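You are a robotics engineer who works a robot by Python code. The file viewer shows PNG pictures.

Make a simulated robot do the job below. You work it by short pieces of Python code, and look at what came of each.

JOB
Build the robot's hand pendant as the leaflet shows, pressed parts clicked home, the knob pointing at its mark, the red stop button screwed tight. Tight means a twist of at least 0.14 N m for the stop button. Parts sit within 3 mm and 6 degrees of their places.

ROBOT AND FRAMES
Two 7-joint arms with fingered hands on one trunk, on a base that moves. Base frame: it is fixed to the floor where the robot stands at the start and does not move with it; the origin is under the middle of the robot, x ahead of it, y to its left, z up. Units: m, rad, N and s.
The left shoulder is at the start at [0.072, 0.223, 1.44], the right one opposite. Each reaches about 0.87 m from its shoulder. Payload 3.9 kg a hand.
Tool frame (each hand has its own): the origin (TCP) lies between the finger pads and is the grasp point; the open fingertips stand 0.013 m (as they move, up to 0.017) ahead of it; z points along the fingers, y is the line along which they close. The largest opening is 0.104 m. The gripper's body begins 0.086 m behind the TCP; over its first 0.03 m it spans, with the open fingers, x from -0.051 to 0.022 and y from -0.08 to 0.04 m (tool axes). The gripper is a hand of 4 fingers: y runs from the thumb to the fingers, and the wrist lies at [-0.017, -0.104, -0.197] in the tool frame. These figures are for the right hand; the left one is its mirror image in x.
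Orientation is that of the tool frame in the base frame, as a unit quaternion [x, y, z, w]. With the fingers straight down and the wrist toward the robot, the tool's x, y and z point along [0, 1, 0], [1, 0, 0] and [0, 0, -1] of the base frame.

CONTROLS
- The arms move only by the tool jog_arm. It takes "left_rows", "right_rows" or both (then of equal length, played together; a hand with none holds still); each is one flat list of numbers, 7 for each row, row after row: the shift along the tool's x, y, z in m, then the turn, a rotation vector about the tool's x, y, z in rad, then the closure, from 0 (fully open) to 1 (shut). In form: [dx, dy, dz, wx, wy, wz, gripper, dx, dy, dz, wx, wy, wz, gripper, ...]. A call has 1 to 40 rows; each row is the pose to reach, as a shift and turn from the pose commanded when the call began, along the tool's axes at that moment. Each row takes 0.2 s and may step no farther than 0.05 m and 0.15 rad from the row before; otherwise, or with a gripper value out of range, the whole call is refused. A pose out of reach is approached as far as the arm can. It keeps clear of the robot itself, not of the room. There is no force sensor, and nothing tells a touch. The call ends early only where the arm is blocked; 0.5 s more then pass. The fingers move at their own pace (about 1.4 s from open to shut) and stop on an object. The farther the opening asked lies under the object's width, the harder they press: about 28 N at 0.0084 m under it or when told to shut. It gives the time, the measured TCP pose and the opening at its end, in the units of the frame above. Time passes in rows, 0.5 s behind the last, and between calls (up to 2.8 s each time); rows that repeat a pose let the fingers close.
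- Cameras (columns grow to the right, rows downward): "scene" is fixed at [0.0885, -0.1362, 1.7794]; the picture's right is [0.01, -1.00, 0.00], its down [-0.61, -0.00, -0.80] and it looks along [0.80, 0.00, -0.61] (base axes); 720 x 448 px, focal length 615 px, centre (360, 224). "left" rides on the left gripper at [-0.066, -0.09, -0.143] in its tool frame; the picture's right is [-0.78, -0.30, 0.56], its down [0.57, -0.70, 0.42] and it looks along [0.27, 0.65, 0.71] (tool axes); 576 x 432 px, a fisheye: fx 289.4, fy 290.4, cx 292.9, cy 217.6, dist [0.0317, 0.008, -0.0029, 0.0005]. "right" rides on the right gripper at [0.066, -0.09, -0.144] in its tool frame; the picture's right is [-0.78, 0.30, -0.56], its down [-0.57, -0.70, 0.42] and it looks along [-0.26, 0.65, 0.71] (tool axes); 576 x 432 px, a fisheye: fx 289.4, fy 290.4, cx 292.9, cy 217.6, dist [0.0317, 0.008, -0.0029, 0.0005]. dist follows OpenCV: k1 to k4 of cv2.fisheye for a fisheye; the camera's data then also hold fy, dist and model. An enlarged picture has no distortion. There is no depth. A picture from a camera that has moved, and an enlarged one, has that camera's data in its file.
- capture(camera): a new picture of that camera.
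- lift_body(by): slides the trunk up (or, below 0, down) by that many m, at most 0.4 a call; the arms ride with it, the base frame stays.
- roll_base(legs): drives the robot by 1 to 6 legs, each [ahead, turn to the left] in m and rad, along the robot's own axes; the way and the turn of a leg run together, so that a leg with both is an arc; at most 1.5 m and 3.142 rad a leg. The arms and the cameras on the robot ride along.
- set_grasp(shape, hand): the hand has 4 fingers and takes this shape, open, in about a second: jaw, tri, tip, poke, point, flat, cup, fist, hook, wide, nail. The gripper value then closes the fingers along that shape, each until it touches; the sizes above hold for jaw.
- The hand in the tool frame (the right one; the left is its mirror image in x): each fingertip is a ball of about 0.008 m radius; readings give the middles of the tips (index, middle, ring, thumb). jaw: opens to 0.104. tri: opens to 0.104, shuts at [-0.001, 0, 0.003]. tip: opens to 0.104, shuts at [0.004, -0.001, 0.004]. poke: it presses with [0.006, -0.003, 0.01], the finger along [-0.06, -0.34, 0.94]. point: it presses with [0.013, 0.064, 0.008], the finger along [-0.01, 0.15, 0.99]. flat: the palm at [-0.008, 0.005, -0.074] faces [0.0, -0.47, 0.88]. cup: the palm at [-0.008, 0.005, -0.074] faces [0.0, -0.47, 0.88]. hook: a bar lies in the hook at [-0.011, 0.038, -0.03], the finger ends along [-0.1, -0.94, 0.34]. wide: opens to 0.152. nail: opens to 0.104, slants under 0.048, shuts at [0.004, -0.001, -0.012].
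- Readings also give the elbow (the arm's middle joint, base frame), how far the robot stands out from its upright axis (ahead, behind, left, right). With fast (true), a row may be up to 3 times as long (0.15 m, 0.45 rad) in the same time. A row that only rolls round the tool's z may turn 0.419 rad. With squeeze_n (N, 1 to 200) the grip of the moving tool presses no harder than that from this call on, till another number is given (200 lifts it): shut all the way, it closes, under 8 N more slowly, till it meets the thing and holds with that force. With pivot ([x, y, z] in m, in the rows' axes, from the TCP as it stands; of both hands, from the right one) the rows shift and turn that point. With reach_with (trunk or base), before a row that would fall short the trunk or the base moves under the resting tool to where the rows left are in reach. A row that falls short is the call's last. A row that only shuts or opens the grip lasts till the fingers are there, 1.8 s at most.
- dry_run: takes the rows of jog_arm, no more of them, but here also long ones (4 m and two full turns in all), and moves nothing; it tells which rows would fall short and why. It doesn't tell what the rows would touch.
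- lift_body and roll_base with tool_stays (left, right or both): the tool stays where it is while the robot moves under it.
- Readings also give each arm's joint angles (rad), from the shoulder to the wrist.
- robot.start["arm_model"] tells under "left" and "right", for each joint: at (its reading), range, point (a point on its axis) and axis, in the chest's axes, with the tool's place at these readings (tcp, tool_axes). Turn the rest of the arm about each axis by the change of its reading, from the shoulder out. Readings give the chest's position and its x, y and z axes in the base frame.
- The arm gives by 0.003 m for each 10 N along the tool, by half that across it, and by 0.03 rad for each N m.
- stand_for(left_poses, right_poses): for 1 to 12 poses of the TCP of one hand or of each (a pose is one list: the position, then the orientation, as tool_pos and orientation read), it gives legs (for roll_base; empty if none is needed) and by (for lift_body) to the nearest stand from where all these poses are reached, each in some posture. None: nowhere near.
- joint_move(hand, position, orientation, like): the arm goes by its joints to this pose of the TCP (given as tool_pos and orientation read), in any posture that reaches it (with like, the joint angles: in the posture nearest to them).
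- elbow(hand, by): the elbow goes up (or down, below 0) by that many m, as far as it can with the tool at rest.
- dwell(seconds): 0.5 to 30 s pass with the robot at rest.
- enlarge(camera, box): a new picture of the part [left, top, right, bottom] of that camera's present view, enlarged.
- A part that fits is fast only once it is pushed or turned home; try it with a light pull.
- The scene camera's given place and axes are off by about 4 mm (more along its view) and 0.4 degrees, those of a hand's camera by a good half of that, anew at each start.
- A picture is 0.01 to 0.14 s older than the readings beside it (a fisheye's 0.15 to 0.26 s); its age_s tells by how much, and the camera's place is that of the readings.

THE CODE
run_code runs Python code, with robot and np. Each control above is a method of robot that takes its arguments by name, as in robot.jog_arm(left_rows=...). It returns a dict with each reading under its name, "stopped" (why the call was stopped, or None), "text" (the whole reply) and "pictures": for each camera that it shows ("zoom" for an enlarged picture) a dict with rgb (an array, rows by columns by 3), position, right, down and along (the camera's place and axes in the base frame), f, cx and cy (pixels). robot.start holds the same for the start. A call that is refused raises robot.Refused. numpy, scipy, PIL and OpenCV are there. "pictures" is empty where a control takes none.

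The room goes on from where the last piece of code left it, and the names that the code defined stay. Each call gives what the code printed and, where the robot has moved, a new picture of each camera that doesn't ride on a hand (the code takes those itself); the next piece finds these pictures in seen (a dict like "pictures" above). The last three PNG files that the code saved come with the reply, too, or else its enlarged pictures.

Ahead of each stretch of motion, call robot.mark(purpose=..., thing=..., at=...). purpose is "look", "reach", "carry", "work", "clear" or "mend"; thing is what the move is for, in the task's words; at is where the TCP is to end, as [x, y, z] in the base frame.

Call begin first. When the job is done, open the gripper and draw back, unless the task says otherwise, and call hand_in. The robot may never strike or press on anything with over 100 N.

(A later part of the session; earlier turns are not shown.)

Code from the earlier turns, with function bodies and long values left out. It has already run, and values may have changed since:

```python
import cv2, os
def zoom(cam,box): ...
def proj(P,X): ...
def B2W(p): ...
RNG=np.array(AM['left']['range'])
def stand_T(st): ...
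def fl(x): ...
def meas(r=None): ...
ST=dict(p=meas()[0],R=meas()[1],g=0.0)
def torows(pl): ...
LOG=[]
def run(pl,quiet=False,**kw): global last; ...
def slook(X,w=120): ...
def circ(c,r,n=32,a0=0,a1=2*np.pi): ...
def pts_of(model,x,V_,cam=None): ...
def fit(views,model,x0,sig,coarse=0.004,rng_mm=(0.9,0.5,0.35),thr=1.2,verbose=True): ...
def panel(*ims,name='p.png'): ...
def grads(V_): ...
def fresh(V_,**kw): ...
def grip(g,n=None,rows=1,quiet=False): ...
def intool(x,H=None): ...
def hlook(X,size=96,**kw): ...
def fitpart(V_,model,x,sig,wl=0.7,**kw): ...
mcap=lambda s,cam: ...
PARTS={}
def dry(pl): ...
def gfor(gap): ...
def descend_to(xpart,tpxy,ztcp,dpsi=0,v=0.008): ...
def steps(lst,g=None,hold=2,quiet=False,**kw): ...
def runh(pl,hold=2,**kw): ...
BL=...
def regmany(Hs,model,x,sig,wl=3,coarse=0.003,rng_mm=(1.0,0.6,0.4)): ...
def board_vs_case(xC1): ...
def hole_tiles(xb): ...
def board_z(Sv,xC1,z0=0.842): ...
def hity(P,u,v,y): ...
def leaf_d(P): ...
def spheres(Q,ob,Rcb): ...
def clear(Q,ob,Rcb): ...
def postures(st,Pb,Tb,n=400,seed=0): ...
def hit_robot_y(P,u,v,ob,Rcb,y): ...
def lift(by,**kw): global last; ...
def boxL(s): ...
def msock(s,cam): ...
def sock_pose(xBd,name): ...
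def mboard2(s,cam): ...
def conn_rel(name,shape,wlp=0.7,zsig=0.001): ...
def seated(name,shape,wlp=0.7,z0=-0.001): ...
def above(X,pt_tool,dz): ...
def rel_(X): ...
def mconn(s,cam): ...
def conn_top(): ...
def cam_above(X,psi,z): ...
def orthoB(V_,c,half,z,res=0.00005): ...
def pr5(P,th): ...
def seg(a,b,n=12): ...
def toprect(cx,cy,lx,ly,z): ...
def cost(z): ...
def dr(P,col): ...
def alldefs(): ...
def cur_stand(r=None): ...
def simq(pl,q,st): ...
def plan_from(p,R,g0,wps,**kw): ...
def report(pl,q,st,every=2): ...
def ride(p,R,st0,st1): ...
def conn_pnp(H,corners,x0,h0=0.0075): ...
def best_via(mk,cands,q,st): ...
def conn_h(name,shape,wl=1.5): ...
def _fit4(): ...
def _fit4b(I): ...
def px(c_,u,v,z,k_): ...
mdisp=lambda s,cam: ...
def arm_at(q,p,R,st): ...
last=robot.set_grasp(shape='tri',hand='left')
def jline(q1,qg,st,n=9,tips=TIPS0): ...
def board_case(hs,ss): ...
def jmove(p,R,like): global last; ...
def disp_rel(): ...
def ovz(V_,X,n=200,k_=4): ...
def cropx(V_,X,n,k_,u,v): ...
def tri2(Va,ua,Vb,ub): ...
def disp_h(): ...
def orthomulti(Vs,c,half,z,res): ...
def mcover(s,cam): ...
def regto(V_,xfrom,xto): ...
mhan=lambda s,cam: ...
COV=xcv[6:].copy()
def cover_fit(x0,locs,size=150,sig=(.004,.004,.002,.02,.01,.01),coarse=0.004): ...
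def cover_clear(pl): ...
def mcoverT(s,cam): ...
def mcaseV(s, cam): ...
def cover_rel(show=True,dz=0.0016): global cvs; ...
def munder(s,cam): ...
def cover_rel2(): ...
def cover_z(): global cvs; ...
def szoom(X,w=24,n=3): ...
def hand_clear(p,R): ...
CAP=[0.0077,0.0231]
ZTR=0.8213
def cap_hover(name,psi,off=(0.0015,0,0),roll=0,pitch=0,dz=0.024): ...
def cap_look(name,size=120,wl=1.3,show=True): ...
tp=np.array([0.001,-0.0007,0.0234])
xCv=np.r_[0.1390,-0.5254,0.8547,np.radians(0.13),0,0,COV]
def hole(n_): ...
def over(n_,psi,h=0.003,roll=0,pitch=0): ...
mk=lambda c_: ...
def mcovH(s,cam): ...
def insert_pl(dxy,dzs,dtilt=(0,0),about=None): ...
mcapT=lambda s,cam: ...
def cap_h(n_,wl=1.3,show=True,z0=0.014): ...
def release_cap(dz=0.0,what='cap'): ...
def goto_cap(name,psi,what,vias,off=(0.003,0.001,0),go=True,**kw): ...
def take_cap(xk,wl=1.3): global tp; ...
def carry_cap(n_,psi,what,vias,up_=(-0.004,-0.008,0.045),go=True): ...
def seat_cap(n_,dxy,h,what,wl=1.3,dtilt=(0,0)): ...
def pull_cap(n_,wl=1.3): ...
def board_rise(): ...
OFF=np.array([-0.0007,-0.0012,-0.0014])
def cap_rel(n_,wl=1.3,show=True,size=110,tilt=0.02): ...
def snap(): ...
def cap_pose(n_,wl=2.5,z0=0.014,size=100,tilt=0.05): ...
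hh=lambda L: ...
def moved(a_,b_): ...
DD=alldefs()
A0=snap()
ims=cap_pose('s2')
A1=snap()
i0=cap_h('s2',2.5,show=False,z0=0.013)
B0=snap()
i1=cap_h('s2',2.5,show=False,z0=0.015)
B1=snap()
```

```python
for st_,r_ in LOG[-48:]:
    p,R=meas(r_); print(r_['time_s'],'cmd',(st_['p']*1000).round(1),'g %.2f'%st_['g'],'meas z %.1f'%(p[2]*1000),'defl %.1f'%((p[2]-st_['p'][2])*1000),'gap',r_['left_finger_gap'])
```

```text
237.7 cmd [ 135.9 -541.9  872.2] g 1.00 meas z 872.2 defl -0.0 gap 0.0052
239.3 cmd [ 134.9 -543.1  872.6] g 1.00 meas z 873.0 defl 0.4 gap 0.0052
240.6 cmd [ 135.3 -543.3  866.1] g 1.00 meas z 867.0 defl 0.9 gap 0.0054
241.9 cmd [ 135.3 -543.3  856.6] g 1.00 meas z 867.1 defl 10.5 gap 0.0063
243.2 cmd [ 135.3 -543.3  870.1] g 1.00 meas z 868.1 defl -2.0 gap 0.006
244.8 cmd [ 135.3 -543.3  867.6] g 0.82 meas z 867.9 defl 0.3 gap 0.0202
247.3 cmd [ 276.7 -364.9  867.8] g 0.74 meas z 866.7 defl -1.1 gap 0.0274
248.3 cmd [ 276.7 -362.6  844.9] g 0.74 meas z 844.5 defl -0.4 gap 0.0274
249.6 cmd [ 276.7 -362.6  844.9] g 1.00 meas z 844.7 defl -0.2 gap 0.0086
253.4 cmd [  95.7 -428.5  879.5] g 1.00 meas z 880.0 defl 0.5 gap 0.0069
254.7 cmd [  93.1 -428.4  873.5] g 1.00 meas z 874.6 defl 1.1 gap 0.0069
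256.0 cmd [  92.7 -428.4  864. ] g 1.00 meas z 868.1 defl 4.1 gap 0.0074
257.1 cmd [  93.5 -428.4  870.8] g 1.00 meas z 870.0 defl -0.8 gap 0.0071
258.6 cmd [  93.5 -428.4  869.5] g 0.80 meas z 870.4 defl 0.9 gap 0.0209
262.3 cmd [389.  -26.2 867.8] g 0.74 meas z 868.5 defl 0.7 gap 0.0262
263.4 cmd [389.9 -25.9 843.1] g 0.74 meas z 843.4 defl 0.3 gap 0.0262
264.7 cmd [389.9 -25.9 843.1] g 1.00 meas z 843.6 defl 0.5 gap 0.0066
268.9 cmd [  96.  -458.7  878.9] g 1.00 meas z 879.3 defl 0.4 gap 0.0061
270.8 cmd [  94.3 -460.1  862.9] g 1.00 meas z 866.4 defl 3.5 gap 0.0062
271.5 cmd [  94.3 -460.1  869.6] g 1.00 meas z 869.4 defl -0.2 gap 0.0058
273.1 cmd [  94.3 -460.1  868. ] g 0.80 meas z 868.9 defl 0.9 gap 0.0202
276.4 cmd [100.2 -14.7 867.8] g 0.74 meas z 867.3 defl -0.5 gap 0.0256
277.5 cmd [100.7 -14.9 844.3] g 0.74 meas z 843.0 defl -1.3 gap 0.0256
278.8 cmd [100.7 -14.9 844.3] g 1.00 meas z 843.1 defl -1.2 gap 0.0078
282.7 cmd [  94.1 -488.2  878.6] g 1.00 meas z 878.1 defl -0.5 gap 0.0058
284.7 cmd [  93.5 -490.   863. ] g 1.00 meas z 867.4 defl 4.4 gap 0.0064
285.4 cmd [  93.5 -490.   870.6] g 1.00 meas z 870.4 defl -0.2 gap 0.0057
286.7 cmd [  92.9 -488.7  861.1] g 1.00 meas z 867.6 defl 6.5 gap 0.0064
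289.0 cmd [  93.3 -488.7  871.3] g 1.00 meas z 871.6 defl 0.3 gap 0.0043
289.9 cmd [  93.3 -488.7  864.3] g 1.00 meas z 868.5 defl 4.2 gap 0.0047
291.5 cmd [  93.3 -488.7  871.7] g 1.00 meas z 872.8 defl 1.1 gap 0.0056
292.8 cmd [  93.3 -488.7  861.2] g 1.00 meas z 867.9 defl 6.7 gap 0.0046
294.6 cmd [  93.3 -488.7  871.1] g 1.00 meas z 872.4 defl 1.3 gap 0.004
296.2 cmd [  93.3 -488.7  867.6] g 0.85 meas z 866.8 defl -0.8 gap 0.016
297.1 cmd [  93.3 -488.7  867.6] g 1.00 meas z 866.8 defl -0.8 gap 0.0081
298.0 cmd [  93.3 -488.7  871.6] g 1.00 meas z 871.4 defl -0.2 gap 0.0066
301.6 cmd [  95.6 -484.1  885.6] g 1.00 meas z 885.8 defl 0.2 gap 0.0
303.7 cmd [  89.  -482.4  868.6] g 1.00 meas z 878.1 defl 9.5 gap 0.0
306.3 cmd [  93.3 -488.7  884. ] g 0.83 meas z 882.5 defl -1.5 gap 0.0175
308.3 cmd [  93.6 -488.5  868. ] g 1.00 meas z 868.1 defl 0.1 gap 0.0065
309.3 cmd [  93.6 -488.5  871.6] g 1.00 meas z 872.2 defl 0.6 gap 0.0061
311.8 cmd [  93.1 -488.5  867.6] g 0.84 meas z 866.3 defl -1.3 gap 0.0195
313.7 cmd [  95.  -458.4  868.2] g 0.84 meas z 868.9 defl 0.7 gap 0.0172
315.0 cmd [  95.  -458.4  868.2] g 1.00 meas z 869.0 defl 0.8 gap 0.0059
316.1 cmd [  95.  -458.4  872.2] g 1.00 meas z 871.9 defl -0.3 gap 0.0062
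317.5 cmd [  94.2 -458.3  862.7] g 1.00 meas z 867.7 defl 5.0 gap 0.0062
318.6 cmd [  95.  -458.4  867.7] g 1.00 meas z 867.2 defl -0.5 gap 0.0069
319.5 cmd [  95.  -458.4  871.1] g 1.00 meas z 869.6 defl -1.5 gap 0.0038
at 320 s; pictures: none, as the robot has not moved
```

```python
import linecache
R0_=ST['R']; p0=ST['p'].copy(); yt=R0_[:,1]
b0=hole('s1')+OFF-R0_@np.array([-0.0032,0.0033,0]); b0[2]=0.879; print(b0)
robot.mark(purpose='clear',thing='black cap',at=fl(B2W(np.r_[p0[:2],0.886])))
go=gfor(0.019)
run([(p0,R0_,go),(p0+[0,0,0.005],R0_,go),(p0+[0,0.002,0.013],R0_,go)],quiet=True,squeeze_n=200)
robot.mark(purpose='work',thing='yellow cap',at=fl(B2W(b0)))
mid=0.5*(p0+b0); 
run([(np.r_[mid[:2],0.888],R0_,0.92),(b0+[0,-0.003,0.008],R0_,1.0),(b0+[0,0,0.005],R0_,1.0),(b0+[0,0,0.0015],R0_,1.0)]+[(b0+[0,0,-d]-yt*d*0.22,R0_,1.0) for d in(0.0015,0.004,0.0055,0.0055)])
print('deflection %.1f mm'%((meas()[0][2]-ST['p'][2])*1000))
i2=cap_h('s2',2.5,show=False); i3=cap_h('s3',2.5,show=False)
panel(cv2.resize(szoom(hole('s1')+[0,-0.02,0.01],70,1),None,fx=1.3,fy=1.3),hlook(hole('s1')+[0,0,0.01],130)['rgb'])
```

```text
[ 0.0914 -0.4242  0.879 ]
t 323.7 stop None | meas [  95.6 -425.3  878.2] [-10.   -0.2  -0.4] | cmd [  90.2 -424.   873.5] [-10.   0.   0.] | gap 0.0001 | elbow [-0.266 -0.269  1.262] chest z 1.4398 
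  q [-0.958, 0.298, -0.543, 1.93, -0.824, -0.419, 0.93] tips [[-6.7, 2.7, 3.5], [11.3, -0.1, 0.9], [29.7, -5.9, -62.3], [0.1, -3.5, 1.0]]
deflection 4.7 mm
fit [ 138.98 -525.39  854.7 ] deg [0.15 0.   0.  ] shape [159.8  249.7   23.9   54.8   60.11 112.15   8.55   8.     3.99] ['168/340 0.17mm']
s2 top over cover 13.69 [-0.37  0.22] 18
fit [ 139.03 -525.3   854.7 ] deg [0.18 0.   0.  ] shape [159.8  249.7   23.9   54.8   60.11 112.15   8.55   8.     3.99] ['204/340 0.15mm']
s3 top over cover 13.41 [-0.29  0.17] 18
at 324 s; pictures: scene, p.png
```

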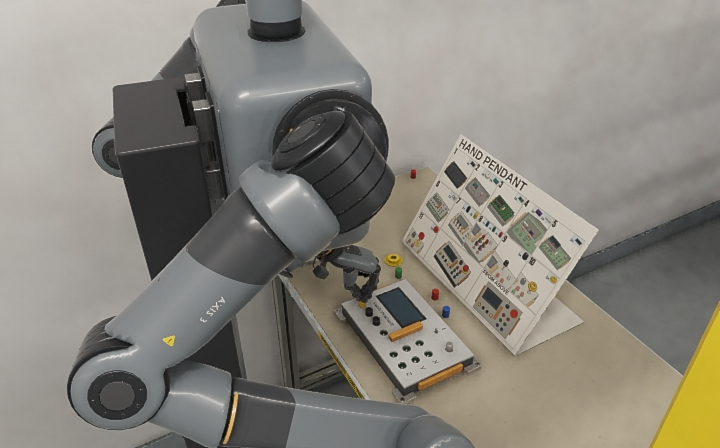

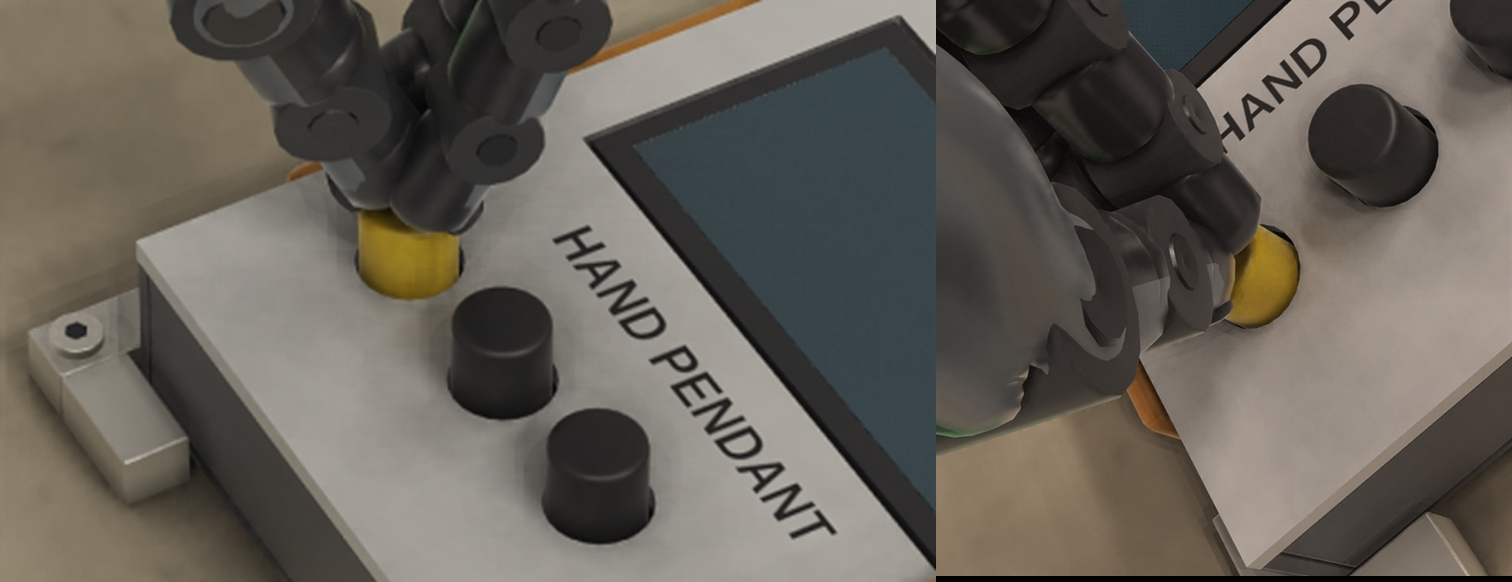

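```python
print(PARTS['yel1'],PARTS['red1'],PARTS.keys())
for psi in (10,16,22):
    pl=goto_cap('yel1',psi,'yellow cap',[(0.10,-0.2,0.905,psi*0.4)],go=False)
print(DD['cap_hover'][1])
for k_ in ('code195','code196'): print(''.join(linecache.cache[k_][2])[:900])
```

```text
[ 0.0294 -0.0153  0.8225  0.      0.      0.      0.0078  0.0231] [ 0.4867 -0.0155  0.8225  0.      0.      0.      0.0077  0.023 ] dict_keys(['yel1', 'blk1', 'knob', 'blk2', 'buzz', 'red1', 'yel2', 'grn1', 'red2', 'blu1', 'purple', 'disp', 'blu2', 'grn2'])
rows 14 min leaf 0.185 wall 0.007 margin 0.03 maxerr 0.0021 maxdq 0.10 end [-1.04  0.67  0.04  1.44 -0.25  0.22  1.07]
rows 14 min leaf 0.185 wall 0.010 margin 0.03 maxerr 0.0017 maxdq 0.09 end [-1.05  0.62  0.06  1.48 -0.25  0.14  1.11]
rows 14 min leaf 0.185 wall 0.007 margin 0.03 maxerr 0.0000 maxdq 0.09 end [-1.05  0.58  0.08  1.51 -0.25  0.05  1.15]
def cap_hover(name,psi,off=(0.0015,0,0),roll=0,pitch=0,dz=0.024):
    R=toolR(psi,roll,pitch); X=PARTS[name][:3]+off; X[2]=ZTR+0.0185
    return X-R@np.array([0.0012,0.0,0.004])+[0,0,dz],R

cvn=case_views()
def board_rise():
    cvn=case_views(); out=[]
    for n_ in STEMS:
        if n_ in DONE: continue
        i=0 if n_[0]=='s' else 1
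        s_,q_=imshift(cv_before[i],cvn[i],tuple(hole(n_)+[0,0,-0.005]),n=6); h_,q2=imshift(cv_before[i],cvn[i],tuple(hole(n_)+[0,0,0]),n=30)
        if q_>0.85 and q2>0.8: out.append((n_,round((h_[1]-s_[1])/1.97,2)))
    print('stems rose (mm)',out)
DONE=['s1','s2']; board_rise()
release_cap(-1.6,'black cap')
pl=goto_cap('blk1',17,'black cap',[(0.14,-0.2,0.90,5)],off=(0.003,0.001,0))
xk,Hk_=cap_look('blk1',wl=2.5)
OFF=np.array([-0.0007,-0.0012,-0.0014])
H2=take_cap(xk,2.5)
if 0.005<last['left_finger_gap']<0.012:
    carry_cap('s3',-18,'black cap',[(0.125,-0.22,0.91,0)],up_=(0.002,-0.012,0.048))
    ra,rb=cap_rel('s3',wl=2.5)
at 324 s; pictures: none, as the robot has not moved
```

```python
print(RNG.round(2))
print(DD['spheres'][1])
st=cur_stand(); o_,R_=stand_T(st)
qb=[np.array(r_['left_joint angles']) for s_,r_ in LOG if abs(r_['time_s']-277.5)<0.05][0]; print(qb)
def closest(q,st):
    S_,r_=spheres(np.atleast_2d(q),*stand_T(st)); d=0.055-S_[0,:,1]-r_; i=np.argsort(d)[:4]
    return [(int(j),S_[0,j].round(3).tolist(),round(float(r_[j]),3),round(float(d[j]),3)) for j in i]
print(closest(qb,st))
q=np.array(last['left_joint angles'])
for psi,roll in ((16,0),(22,0),(28,0),(16,4),(16,-4)):
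    pl=goto_cap('yel1',psi,'yellow cap',[(0.10,-0.2,0.905,psi*0.4)],go=False,roll=roll); Q,Er=simq(pl,q,st); print(closest(Q[-1],st))
```

```text
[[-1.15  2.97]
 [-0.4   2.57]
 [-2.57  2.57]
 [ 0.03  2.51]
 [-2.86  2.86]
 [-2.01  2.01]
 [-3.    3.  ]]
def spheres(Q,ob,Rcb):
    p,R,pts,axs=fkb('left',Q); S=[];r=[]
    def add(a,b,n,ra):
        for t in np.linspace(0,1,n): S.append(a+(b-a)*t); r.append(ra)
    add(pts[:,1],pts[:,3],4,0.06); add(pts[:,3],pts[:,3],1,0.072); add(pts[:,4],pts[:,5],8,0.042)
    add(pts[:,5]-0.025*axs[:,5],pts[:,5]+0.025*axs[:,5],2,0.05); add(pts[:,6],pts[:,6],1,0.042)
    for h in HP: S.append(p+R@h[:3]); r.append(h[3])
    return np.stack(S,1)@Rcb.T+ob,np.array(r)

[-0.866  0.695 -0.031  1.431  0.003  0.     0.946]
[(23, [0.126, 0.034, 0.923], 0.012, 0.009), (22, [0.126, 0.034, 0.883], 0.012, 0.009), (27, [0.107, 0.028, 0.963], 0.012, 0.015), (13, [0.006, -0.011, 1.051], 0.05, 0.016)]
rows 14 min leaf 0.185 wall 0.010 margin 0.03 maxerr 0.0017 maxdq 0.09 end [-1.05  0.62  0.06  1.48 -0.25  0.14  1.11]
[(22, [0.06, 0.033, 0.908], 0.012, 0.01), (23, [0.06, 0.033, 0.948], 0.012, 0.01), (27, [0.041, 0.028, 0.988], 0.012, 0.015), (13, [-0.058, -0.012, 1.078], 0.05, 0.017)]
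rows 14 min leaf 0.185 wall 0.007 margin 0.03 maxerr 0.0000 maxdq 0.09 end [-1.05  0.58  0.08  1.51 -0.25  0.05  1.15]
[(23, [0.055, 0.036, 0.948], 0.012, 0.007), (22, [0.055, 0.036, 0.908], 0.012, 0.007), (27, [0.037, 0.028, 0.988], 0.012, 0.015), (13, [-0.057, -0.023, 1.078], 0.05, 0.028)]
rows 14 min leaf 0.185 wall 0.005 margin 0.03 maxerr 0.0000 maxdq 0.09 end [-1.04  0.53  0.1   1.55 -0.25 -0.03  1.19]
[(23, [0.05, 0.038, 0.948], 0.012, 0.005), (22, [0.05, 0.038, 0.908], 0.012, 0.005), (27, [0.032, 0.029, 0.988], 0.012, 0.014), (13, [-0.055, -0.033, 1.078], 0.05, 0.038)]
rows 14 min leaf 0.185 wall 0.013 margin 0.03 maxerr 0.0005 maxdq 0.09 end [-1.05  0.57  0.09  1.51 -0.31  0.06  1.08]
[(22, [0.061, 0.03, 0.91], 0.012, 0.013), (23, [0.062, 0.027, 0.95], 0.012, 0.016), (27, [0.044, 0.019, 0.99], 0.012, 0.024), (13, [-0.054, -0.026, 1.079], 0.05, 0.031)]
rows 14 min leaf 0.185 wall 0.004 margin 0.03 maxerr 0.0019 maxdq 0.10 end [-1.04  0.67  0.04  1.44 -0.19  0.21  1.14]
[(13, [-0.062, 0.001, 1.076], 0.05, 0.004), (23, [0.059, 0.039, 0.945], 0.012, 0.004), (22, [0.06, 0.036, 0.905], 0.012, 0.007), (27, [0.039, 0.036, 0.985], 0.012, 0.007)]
at 324 s; pictures: none, as the robot has not moved
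```

```python
pl=goto_cap('yel1',18,'yellow cap',[(0.10,-0.2,0.905,7)],off=(0.003,0.001,0))
xk,Hk_=cap_look('yel1',show=False)
ims=[cap_h(n_,wl,show=False) for n_,wl in(('s1',1.3),('s2',2.5),('s3',2.5))]
panel(Hk_,*[cv2.resize(i,None,fx=0.5,fy=0.5) for i in ims])
```

```text
rows 14 min leaf 0.185 wall 0.009 margin 0.03 maxerr 0.0012 maxdq 0.09 end [-1.05  0.61  0.07  1.49 -0.25  0.11  1.12]
t 327.1 stop None | meas [ 31.8 -14.4 868.9] [18.   0.   0.4] | cmd [ 32.8 -15.4 867.8] [18.  0.  0.] | gap 0.0255 | elbow [-0.255 -0.175  1.323] chest z 1.4397 
  q [-1.051, 0.613, 0.066, 1.496, -0.237, 0.103, 1.117] tips [[-9.0, 21.1, 4.3], [11.3, 21.3, 3.8], [30.1, -7.0, -53.2], [-0.2, -22.9, 3.1]]
fit [ 31.26 -13.96 821.3 ] deg [0. 0. 0.] shape [ 7.76 23.08] ['38/50 0.08mm']
fit [ 30.88 -14.44 822.26] deg [0. 0. 0.] shape [ 7.76 23.08] ['39/50 0.07mm']
in tool [ 0.6 -0.2 29.1]
fit [ 138.89 -525.48  854.7 ] deg [0.08 0.   0.  ] shape [159.8  249.7   23.9   54.8   60.11 112.15   8.55   8.     3.99] ['138/340 0.16mm']
s1 top over cover 13.97 [-0.52  0.29] 18
fit [ 138.97 -525.4   854.7 ] deg [0.15 0.   0.  ] shape [159.8  249.7   23.9   54.8   60.11 112.15   8.55   8.     3.99] ['175/340 0.17mm']
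s2 top over cover 13.70 [-0.42  0.24] 18
fit [ 139.02 -525.32  854.7 ] deg [0.18 0.   0.  ] shape [159.8  249.7   23.9   54.8   60.11 112.15   8.55   8.     3.99] ['215/340 0.16mm']
s3 top over cover 13.43 [-0.32  0.19] 18
at 327 s; pictures: scene, p.png
```

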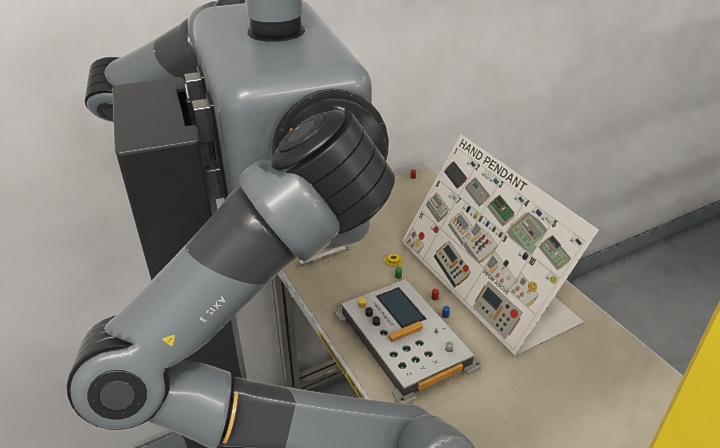

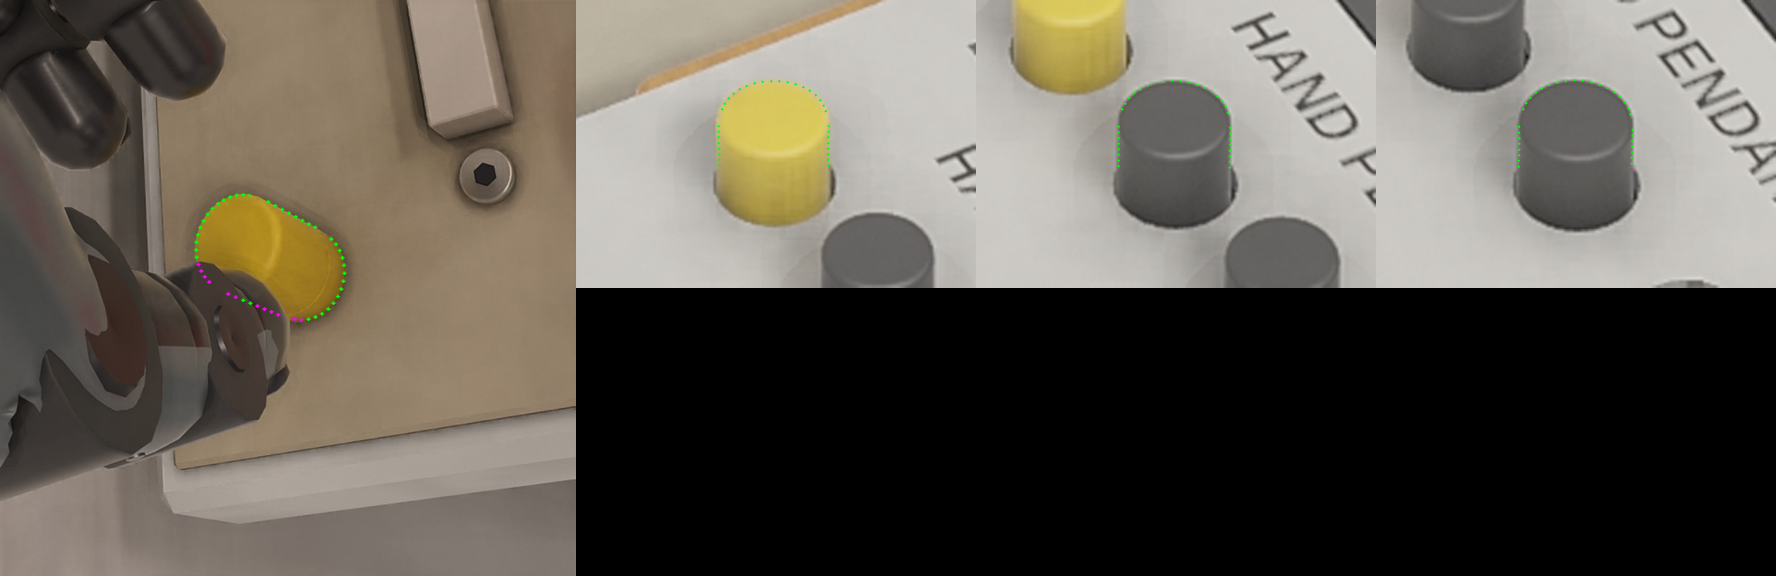

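```python
print({n_:BL[n_] for n_ in('s3','s4')})
def take_cap(xk,wl=1.3,zg=0.0235):
    global tp
    runh(descend_to(xk,(0.0013,0.0),ZTR+zg,v=0.008),hold=0,quiet=True)
    grip(1.0,7)
    H2=hlook(xk[:3]+[0,0,0.012],100); p,R=meas(); x0=np.r_[p+R@np.array([0.001,-0.0005,0]),0,0,0,CAP]; x0[2]=ZTR
    x2=fitpart(H2,mcap,x0,[.003,.003,0,0,.05,.05],wl=wl,coarse=0.002,rng_mm=(1.2,0.8,0.4)); t_=intool(x2)[0]; print('closed',(t_*1000).round(1))
    tp=np.r_[0.5*(t_[:2]+[0.001,-0.0006]),t_[2]]; return H2
H2=take_cap(xk)
if 0.004<last['left_finger_gap']<0.012:
    carry_cap('s4',15,'yellow cap',[(0.085,-0.2,0.915,16)],up_=(0.008,-0.008,0.052),go=False)
panel(H2)
```

```text
{'s3': (-44, 39.6, 9), 's4': (-44, 10, 9)}
t 329.4 stop None | meas [ 33.1 -16.  844.4] [18.   0.1  0.3] | cmd [ 32.6 -16.2 843.7] [18.  0.  0.] | gap 0.0079 | elbow [-0.241 -0.181  1.302] chest z 1.4397 
  q [-0.977, 0.576, 0.051, 1.407, -0.239, 0.124, 1.077] tips [[-7.1, 6.2, 3.4], [11.7, 13.3, 4.2], [30.1, -7.0, -53.2], [0.1, -13.9, 3.0]]
fit [ 32.  -13.1 821.3] deg [ 0.   -0.2  -1.26] shape [ 7.7 23.1] ['26/50 0.06mm']
closed [ 3.1 -0.  23.1]
rows 18 min leaf 0.182 wall 0.012 margin 0.03 maxerr 0.0374 maxdq 0.13 end [-1.03 -0.19 -0.61  1.72 -1.42 -0.6   1.4 ]
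at 329 s; pictures: scene, p.png
```

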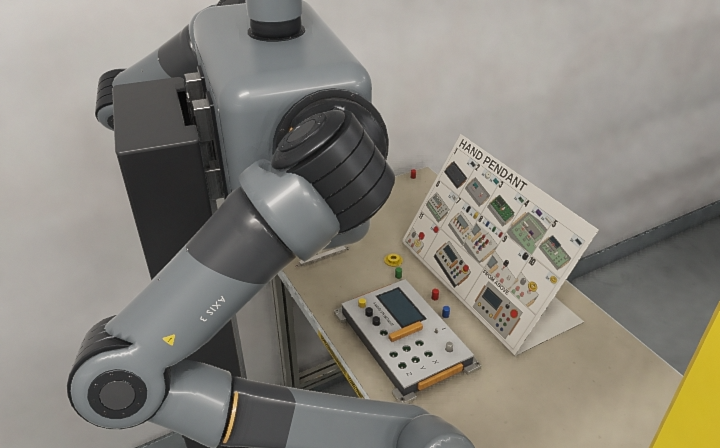

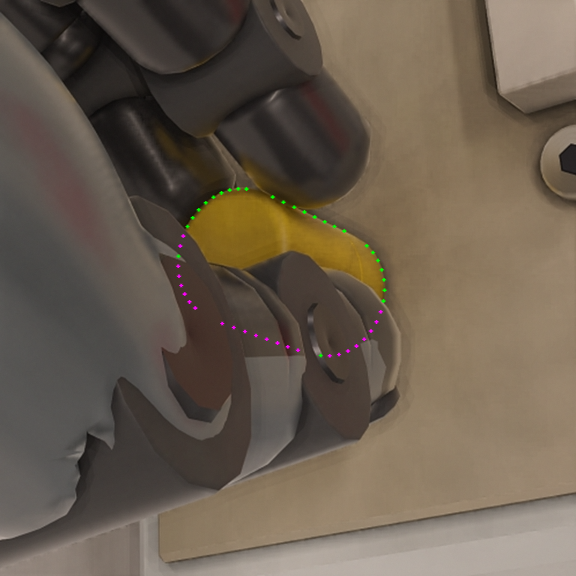

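```python
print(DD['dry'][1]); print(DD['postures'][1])
for psi in (15,5):
    pl=carry_cap('s4',psi,'yellow cap',[(0.085,-0.2,0.915,16)],up_=(0.008,-0.008,0.052),go=False)
    report(pl,np.array(last['left_joint angles']),cur_stand(),2)
    r=robot.dry_run(left_rows=torows(pl)); print(r['text'][:600])
```

```text
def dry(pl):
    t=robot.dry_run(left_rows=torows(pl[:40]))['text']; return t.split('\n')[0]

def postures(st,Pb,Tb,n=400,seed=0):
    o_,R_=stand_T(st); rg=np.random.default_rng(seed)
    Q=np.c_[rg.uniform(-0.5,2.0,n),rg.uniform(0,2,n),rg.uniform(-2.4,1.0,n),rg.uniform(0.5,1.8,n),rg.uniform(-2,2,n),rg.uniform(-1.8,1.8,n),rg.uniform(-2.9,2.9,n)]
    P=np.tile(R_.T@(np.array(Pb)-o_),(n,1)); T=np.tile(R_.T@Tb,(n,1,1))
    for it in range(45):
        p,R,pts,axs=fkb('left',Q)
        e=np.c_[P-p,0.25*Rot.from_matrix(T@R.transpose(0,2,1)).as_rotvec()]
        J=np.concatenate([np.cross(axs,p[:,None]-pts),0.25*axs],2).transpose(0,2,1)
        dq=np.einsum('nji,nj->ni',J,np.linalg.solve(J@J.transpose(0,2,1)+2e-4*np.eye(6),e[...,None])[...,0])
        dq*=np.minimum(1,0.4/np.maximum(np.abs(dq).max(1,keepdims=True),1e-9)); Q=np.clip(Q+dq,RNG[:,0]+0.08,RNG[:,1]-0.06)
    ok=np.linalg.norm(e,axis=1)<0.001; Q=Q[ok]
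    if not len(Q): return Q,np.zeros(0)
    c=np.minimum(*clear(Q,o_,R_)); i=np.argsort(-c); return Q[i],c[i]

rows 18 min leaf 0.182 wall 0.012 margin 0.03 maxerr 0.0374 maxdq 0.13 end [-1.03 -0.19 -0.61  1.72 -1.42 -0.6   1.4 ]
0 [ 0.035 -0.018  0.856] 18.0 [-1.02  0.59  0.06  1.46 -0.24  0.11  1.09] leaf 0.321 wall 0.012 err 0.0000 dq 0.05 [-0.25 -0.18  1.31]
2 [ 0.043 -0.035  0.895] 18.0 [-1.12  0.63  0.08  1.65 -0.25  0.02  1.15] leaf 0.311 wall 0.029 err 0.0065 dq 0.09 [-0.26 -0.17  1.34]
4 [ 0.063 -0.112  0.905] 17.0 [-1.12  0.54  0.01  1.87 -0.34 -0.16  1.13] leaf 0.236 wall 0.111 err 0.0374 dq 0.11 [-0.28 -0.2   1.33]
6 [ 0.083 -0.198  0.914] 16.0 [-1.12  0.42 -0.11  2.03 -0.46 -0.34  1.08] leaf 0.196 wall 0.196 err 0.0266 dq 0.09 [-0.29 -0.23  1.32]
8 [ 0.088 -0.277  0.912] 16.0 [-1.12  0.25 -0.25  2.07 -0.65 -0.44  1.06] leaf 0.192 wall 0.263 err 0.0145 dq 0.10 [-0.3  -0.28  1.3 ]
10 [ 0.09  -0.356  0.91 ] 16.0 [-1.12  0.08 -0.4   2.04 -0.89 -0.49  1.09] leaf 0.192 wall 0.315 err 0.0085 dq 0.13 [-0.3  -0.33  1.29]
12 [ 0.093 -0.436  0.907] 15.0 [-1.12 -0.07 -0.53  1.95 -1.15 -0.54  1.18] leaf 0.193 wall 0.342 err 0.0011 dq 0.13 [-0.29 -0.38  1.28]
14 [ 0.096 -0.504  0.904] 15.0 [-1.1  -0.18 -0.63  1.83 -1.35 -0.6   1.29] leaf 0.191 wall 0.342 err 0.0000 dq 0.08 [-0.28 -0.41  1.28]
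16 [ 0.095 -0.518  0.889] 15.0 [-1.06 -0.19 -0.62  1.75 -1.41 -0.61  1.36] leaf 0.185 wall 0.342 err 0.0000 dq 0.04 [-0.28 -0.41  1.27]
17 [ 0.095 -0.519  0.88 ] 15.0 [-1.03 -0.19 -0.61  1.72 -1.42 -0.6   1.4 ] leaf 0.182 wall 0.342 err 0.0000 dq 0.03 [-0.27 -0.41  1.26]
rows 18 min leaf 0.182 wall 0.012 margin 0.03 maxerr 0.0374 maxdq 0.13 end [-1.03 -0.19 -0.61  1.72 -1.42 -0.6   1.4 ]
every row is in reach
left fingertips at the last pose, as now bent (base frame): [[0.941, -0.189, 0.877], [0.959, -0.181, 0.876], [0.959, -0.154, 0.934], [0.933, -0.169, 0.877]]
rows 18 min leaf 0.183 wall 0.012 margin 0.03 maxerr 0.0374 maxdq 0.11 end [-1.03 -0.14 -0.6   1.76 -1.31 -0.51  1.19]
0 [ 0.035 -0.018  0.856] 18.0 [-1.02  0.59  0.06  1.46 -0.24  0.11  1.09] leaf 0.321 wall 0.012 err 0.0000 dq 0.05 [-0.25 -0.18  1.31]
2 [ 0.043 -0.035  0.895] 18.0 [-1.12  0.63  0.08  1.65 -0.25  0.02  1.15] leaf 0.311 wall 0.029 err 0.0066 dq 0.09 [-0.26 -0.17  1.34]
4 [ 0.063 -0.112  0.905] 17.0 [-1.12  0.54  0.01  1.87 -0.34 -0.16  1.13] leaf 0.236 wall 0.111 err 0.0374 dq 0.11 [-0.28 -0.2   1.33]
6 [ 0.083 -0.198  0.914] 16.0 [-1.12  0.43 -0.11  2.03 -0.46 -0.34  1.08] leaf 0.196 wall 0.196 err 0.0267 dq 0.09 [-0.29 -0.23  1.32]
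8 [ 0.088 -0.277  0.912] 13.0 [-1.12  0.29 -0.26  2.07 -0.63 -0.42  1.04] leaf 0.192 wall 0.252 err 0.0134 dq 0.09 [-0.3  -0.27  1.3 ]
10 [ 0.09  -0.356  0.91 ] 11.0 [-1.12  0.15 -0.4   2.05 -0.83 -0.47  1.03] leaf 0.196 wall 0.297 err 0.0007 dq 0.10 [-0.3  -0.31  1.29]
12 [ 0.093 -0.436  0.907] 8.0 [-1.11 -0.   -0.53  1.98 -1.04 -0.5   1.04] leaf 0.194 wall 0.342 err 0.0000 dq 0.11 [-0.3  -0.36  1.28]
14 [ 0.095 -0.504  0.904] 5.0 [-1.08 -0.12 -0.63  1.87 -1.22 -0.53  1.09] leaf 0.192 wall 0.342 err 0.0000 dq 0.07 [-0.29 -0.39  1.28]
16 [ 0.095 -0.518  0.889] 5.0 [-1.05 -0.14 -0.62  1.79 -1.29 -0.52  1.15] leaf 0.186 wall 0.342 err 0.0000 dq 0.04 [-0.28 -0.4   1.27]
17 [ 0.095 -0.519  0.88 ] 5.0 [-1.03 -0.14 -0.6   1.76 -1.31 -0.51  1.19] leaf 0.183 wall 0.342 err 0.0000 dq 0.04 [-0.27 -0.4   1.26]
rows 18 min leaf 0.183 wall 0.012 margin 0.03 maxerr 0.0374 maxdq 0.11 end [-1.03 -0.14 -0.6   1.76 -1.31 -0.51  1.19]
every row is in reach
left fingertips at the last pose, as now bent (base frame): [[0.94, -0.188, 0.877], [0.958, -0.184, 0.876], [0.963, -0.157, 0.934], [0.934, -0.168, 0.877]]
at 329 s; pictures: scene
```

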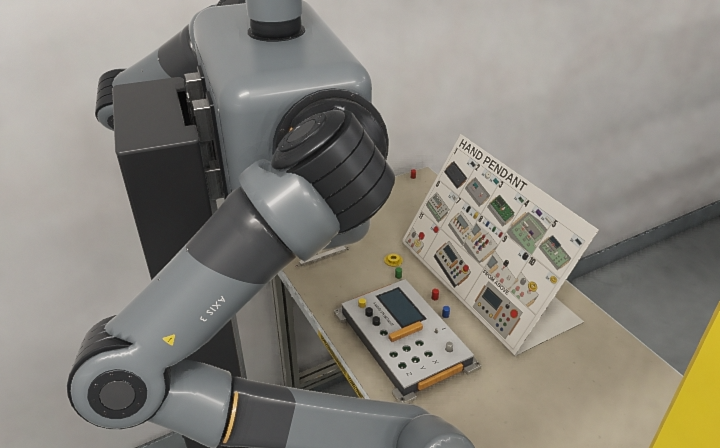

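```python
tp=np.array([0.002,-0.0003,0.0231])
pl=carry_cap('s4',15,'yellow cap',[(0.145,-0.2,0.912,16)],up_=(0.016,-0.008,0.05),go=False); print(dry(pl))
robot.mark(purpose='carry',thing='yellow cap',at=fl(B2W(pl[-1][0]-[0,0,0.013]))); runh(pl,hold=2,squeeze_n=12)
ra,rb=cap_rel('s4')
```

```text
rows 19 min leaf 0.154 wall 0.012 margin 0.04 maxerr 0.0000 maxdq 0.12 end [-0.94 -0.06 -0.68  1.73 -1.32 -0.74  1.44]
every row is in reach
t 333.7 stop None | meas [  96.3 -518.3  879.8] [15.  -0.2 -0.2] | cmd [  95.1 -518.6  879.9] [15.  0.  0.] | gap 0.0045 | elbow [-0.221 -0.294  1.211] chest z 1.4378 
  q [-0.709, 0.223, -0.876, 1.759, -1.103, -1.011, 1.593] tips [[-7.1, 3.8, 2.9], [11.7, 13.3, 4.2], [29.9, -4.9, -64.2], [-0.1, -11.5, 2.8]]
fit [ 140.17 -527.57  853.89] deg [ 0.07 -0.12 -0.14] shape [159.8  249.7   23.9   54.8   60.11 112.15   8.55   8.     3.99] ['20/340 0.10mm', '93/340 0.12mm']
fit [ 138.97 -525.28  854.7 ] deg [0.2 0.  0. ] shape [159.8  249.7   23.9   54.8   60.11 112.15   8.55   8.     3.99] ['187/340 0.14mm']
fit [  93.85 -513.86  857.63] deg [ 0.   -0.06 -0.78] shape [ 7.7 23.1] ['27/50 0.15mm']
fit [  92.67 -512.05  857.63] deg [ 0.   -0.01 -0.76] shape [ 7.7 23.1] ['15/50 0.09mm']
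prior [-0.56  1.07  2.93] hand [-2.31  3.45  2.93] scene [-1.13  1.64  2.93] tilt [-0.1 -0.8] stereo [ 0.44  5.85 -1.93] base 0.25
at 334 s; pictures: scene, p.png
```

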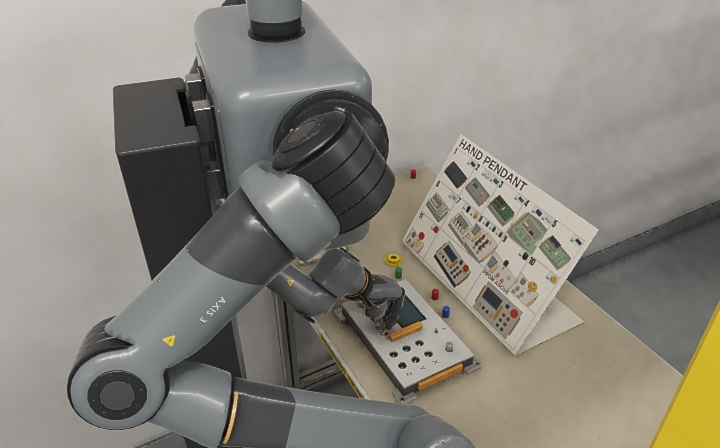

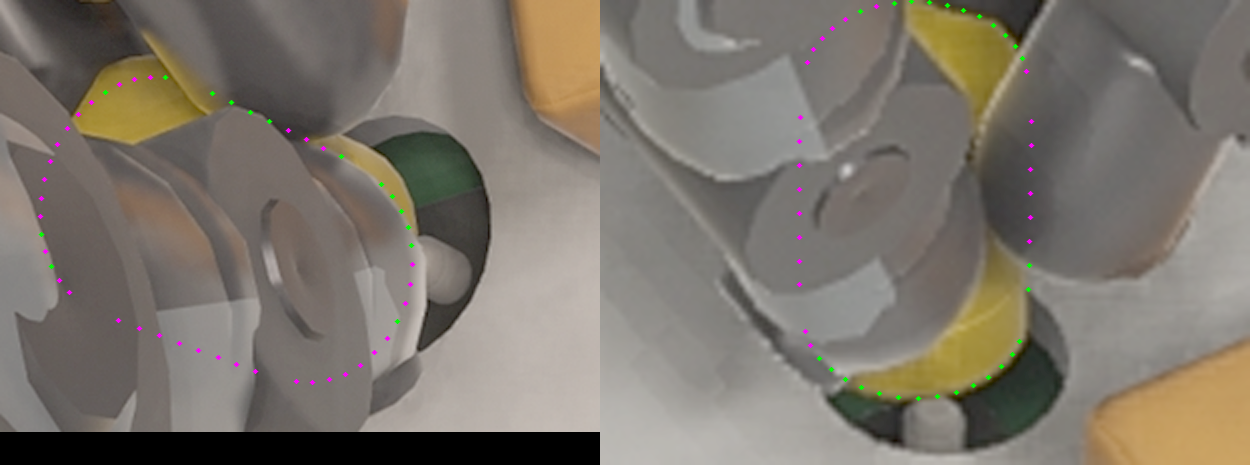

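```python
xt=hole('s4'); p,R=meas()
Hs=[hlook(xt+[0,0.003,0.012],120),hlook(p+R@np.array([-0.04,-0.01,0.02]),150)]
Hr,T=regmany(Hs,mcover,xCv,(.003,.003,.0007,.004,.002,.002),wl=2.5,coarse=0.004,rng_mm=(1.0,0.6,0.4,0.3))
S=regmany([slook(xt)],mcover,xCv,(.001,.001,0,.002,0,0),wl=2.5,coarse=0.001)[0][0]
Hh=Hr[0]
tips=np.array(last['left_fingertips']); TB=np.array([T(np.r_[p+R@t_,0,0,0])[:3] for t_ in tips]); print('tips rel hole',((TB-xt)*1000).round(1))
def draw(V_,X,n,f):
    im=V_['rgb'].copy(); u=proj(V_,X); x0=int(u[0]-n/2); y0=int(u[1]-n/2)
    im=cv2.resize(cv2.getRectSubPix(im,(n,n),(x0+n/2-0.5,y0+n/2-0.5)),None,fx=f,fy=f,interpolation=cv2.INTER_CUBIC)
    for i in(0,1,3):
        c=(proj(V_,TB[i])-[x0,y0]+0.5)*f; r_=V_['f']*0.008/((TB[i]-V_['position'])@V_['along'])*f
        cv2.circle(im,tuple(np.round(c).astype(int)),int(r_),(0,255,255),1)
    return im
panel(draw(Hh,xt+[0,0.003,0.012],420,2),draw(S,xt+[0,0.003,0.012],170,5))
```

```text
fit [ 139.28 -526.31  854.68] deg [0.02 0.09 0.02] shape [159.8  249.7   23.9   54.8   60.11 112.15   8.55   8.     3.99] ['25/340 0.12mm', '52/340 0.12mm']
fit [ 138.97 -525.28  854.7 ] deg [0.2 0.  0. ] shape [159.8  249.7   23.9   54.8   60.11 112.15   8.55   8.     3.99] ['183/340 0.12mm']
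tips rel hole [[  6.6  -7.8  22.2]
 [ 10.8  12.8  20.9]
 [-11.8  25.9  89.1]
 [-10.   -5.1  22.3]]
at 334 s; pictures: p.png
```

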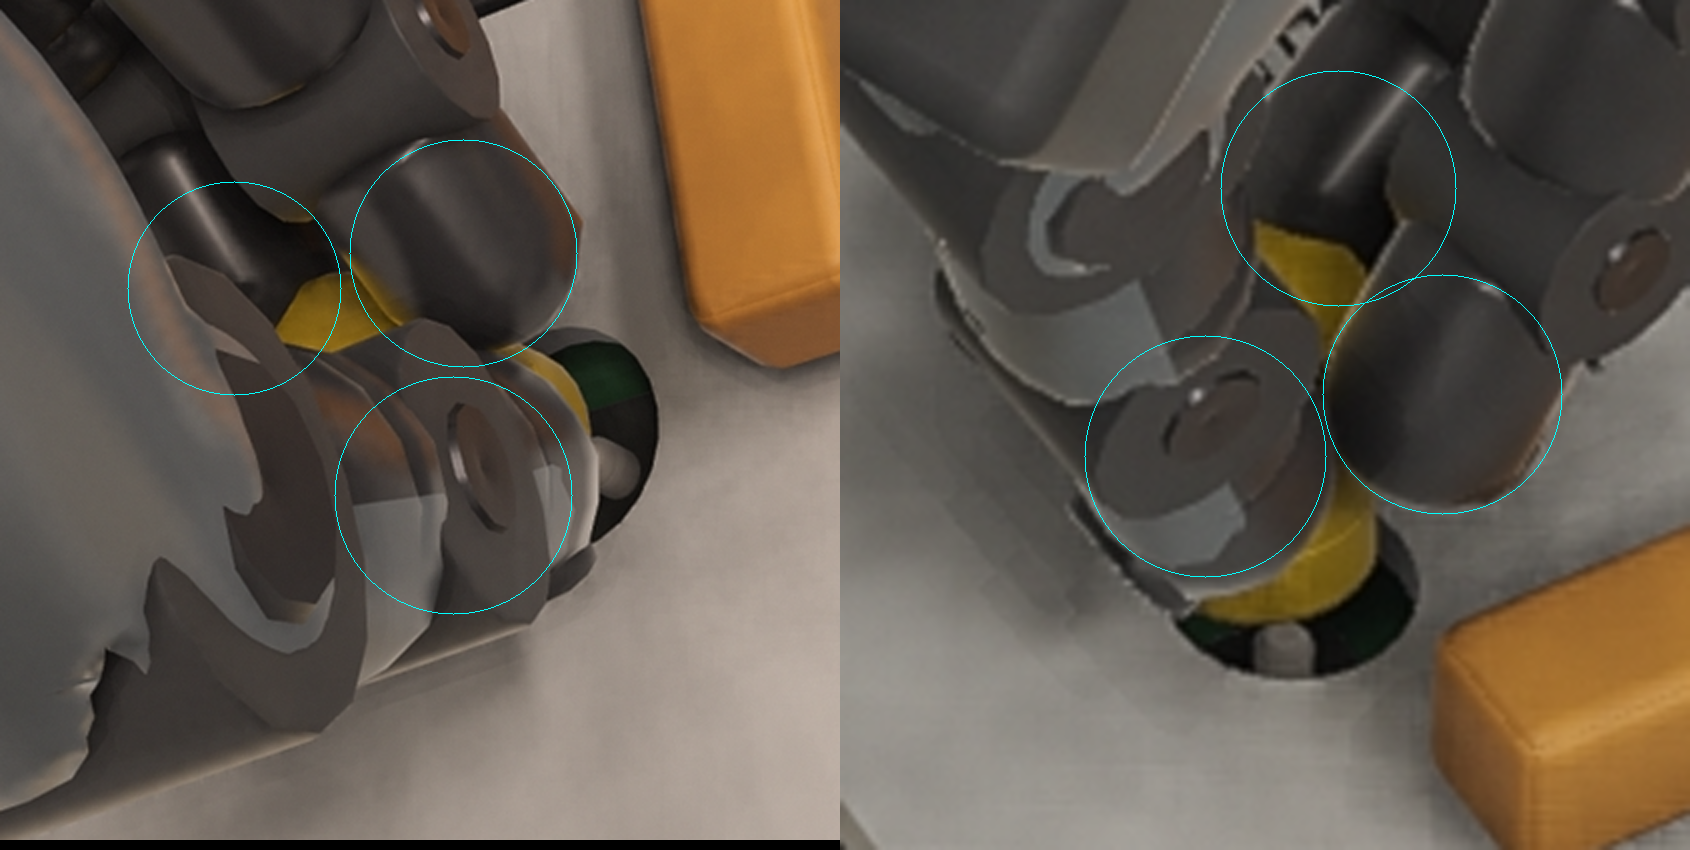

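```python
def circum(tips):
    A=tips[[0,1,3],:2]; M=2*(A[1:]-A[0]); b=(A[1:]**2).sum(1)-(A[0]**2).sum(); c=np.linalg.solve(M,b); return c,np.linalg.norm(A[0]-c)
def cap_see(n_,wl=1.3,zf=None,show=True):
    """cap centre from the fingertips, cap foot from the scene camera; both relative to the hole"""
    xt=hole(n_); p,R=meas()
    Hs=[hlook(xt+[0,0.0,0.010],120),hlook(p+R@np.array([-0.04,-0.01,0.02]),150)]
    x_=xCv.copy(); Hr,T=regmany(Hs,mcover,xCv,(.003,.003,.0007,.004,.002,.002),wl=2.5,coarse=0.004,rng_mm=(1.0,0.6,0.4,0.3))
    S=regmany([slook(xt)],mcover,xCv,(.001,.001,0,.002,0,0),wl=2.5,coarse=0.001)[0][0]
    tips=np.array(last['left_fingertips']); TB=np.array([T(np.r_[p+R@t_,0,0,0])[:3] for t_ in tips])
    # slide along the hand camera's ray to the known cover height
    dz=(T(np.r_[p,0,0,0])[2]-p[2])-0.001; ray=xt-Hr[0]['position']; TB=TB-ray/ray[2]*dz
    c,r_=circum(TB); zb=TB[[0,1,3],2].mean()-xt[2]; print('tips centre',((c-xt[:2])*1000).round(2),'r %.1f'%(r_*1000),'balls over cover %.1f'%(zb*1000),'tool',(circum(tips)[0]*1000).round(1))
    Q=fresh(S,wl=wl); gx,gy=grads(Q); m=np.ones(gx.shape[:2],np.float32)
    cv2.polylines(m,[np.round(proj(Q,circ(xt,COV[6],80)[0])).astype(np.int32)],True,0,3); Q['gx']=gx*m[...,None]; Q['gy']=gy*m[...,None]
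    z=xt[2]+(zb-0.0197 if zf is None else zf)
    b=fit([Q],mcap,np.r_[c,z,0,0,0,CAP],[.003,.003,0,0,.02,.02,0,0],coarse=0.003,rng_mm=(0.8,0.5,0.4),verbose=False)
    d=b[:3]-S['position']; d/=-d[2]; u=d[:2]/np.linalg.norm(d[:2]); t=((c-b[:2])@u)/np.linalg.norm(d[:2])
    print('scene foot',((b[:3]-xt)*1000).round(2),'tilt',np.degrees(b[4:6]).round(1),'n',int(Q['ov'][-1][1].sum()),'-> under the tips',((b[:3]+t*d-xt)*1000).round(2))
    H=fresh(Hr[0],wl=wl); H['ov']=[(lambda u_:(u_,np.ones(len(u_),bool)))(pts_of(mcap,np.r_[b[:3]+t*d,b[3:]],H)[0])]
    if show: panel(ovz(H,xt+[0,0,0.010],300,2),ovz(Q,xt+[0,0,0.010],140,5))
    return (c-xt[:2])*1000,(b[:3]+t*d-xt)*1000
robot.mark(purpose='carry',thing='yellow cap',at=fl(B2W(ST['p']+[0,-0.004,-0.009])))
steps([[0,-0.8,1.5],[0.2,-4.2,1.8]],hold=2)
cc,ff=cap_see('s4',zf=0.002)
```

```text
t 335.0 stop None | meas [  95.6 -522.5  880.5] [15.  -0.1 -0.1] | cmd [  95.3 -522.8  881.7] [15.  0.  0.] | gap 0.0069 | elbow [-0.219 -0.295  1.211] chest z 1.4378 
  q [-0.71, 0.215, -0.883, 1.758, -1.107, -1.018, 1.592] tips [[-7.1, 4.1, 2.0], [11.7, 13.3, 4.2], [29.9, -4.9, -64.2], [-0.1, -11.5, 2.8]]
fit [ 139.68 -527.22  854.37] deg [ 0.26 -0.31  0.02] shape [159.8  249.7   23.9   54.8   60.11 112.15   8.55   8.     3.99] ['23/340 0.14mm', '86/340 0.15mm']
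fit [ 138.97 -525.25  854.7 ] deg [0.21 0.   0.  ] shape [159.8  249.7   23.9   54.8   60.11 112.15   8.55   8.     3.99] ['182/340 0.14mm']
tips centre [-1.24  0.58] r 13.7 balls over cover 23.8 tool [6.2 0.7]
scene foot [-0.58  0.01  2.  ] tilt [-0.2 -0.6] n 26 -> under the tips [-0.51  0.13  1.85]
at 335 s; pictures: scene, p.png
```

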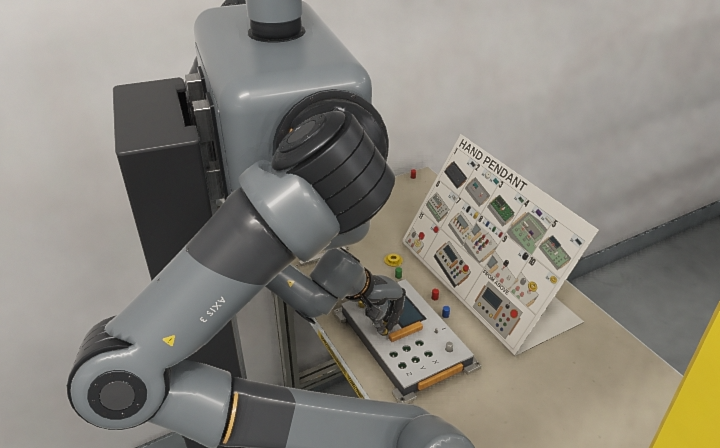

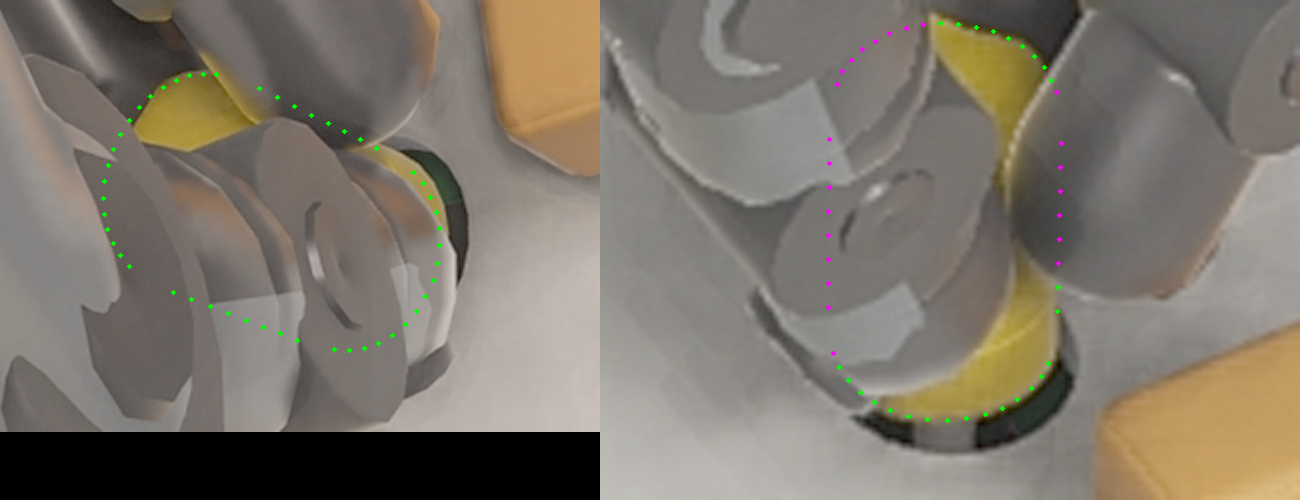

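```python
robot.mark(purpose='work',thing='yellow cap',at=fl(B2W(ST['p']-[0,0,0.0125])))
runh(insert_pl((0.3,0.1),(-1.2,-3,-5.5,-8.5,-11.5,-14,-16.5)),hold=1)
print('deflection %.1f mm'%((meas()[0][2]-ST['p'][2])*1000))
ims=cap_pose('s4',wl=1.3); panel(*ims)
```

```text
t 336.8 stop None | meas [  96.8 -521.6  868.5] [15.1 -0.2 -0.3] | cmd [  95.6 -522.7  865.2] [15.  0.  0.] | gap 0.0068 | elbow [-0.212 -0.297  1.204] chest z 1.4385 
  q [-0.688, 0.208, -0.873, 1.705, -1.112, -0.997, 1.623] tips [[-7.1, 4.1, 2.0], [11.1, 12.9, 2.9], [29.9, -4.9, -64.2], [-0.1, -11.5, 2.8]]
deflection 3.3 mm
fit [ 139.33 -525.03  855.16] deg [0.06 0.06 0.07] shape [159.8  249.7   23.9   54.8   60.11 112.15   8.55   8.     3.99] ['6/340 0.10mm', '34/340 0.11mm']
fit [ 138.98 -525.28  854.7 ] deg [0.2 0.  0. ] shape [159.8  249.7   23.9   54.8   60.11 112.15   8.55   8.     3.99] ['176/340 0.13mm']
s4 top rel. hole [ 0.66  1.23 12.06] tilt [-1.7  0.2] [9, 16]
at 337 s; pictures: scene, p.png
```

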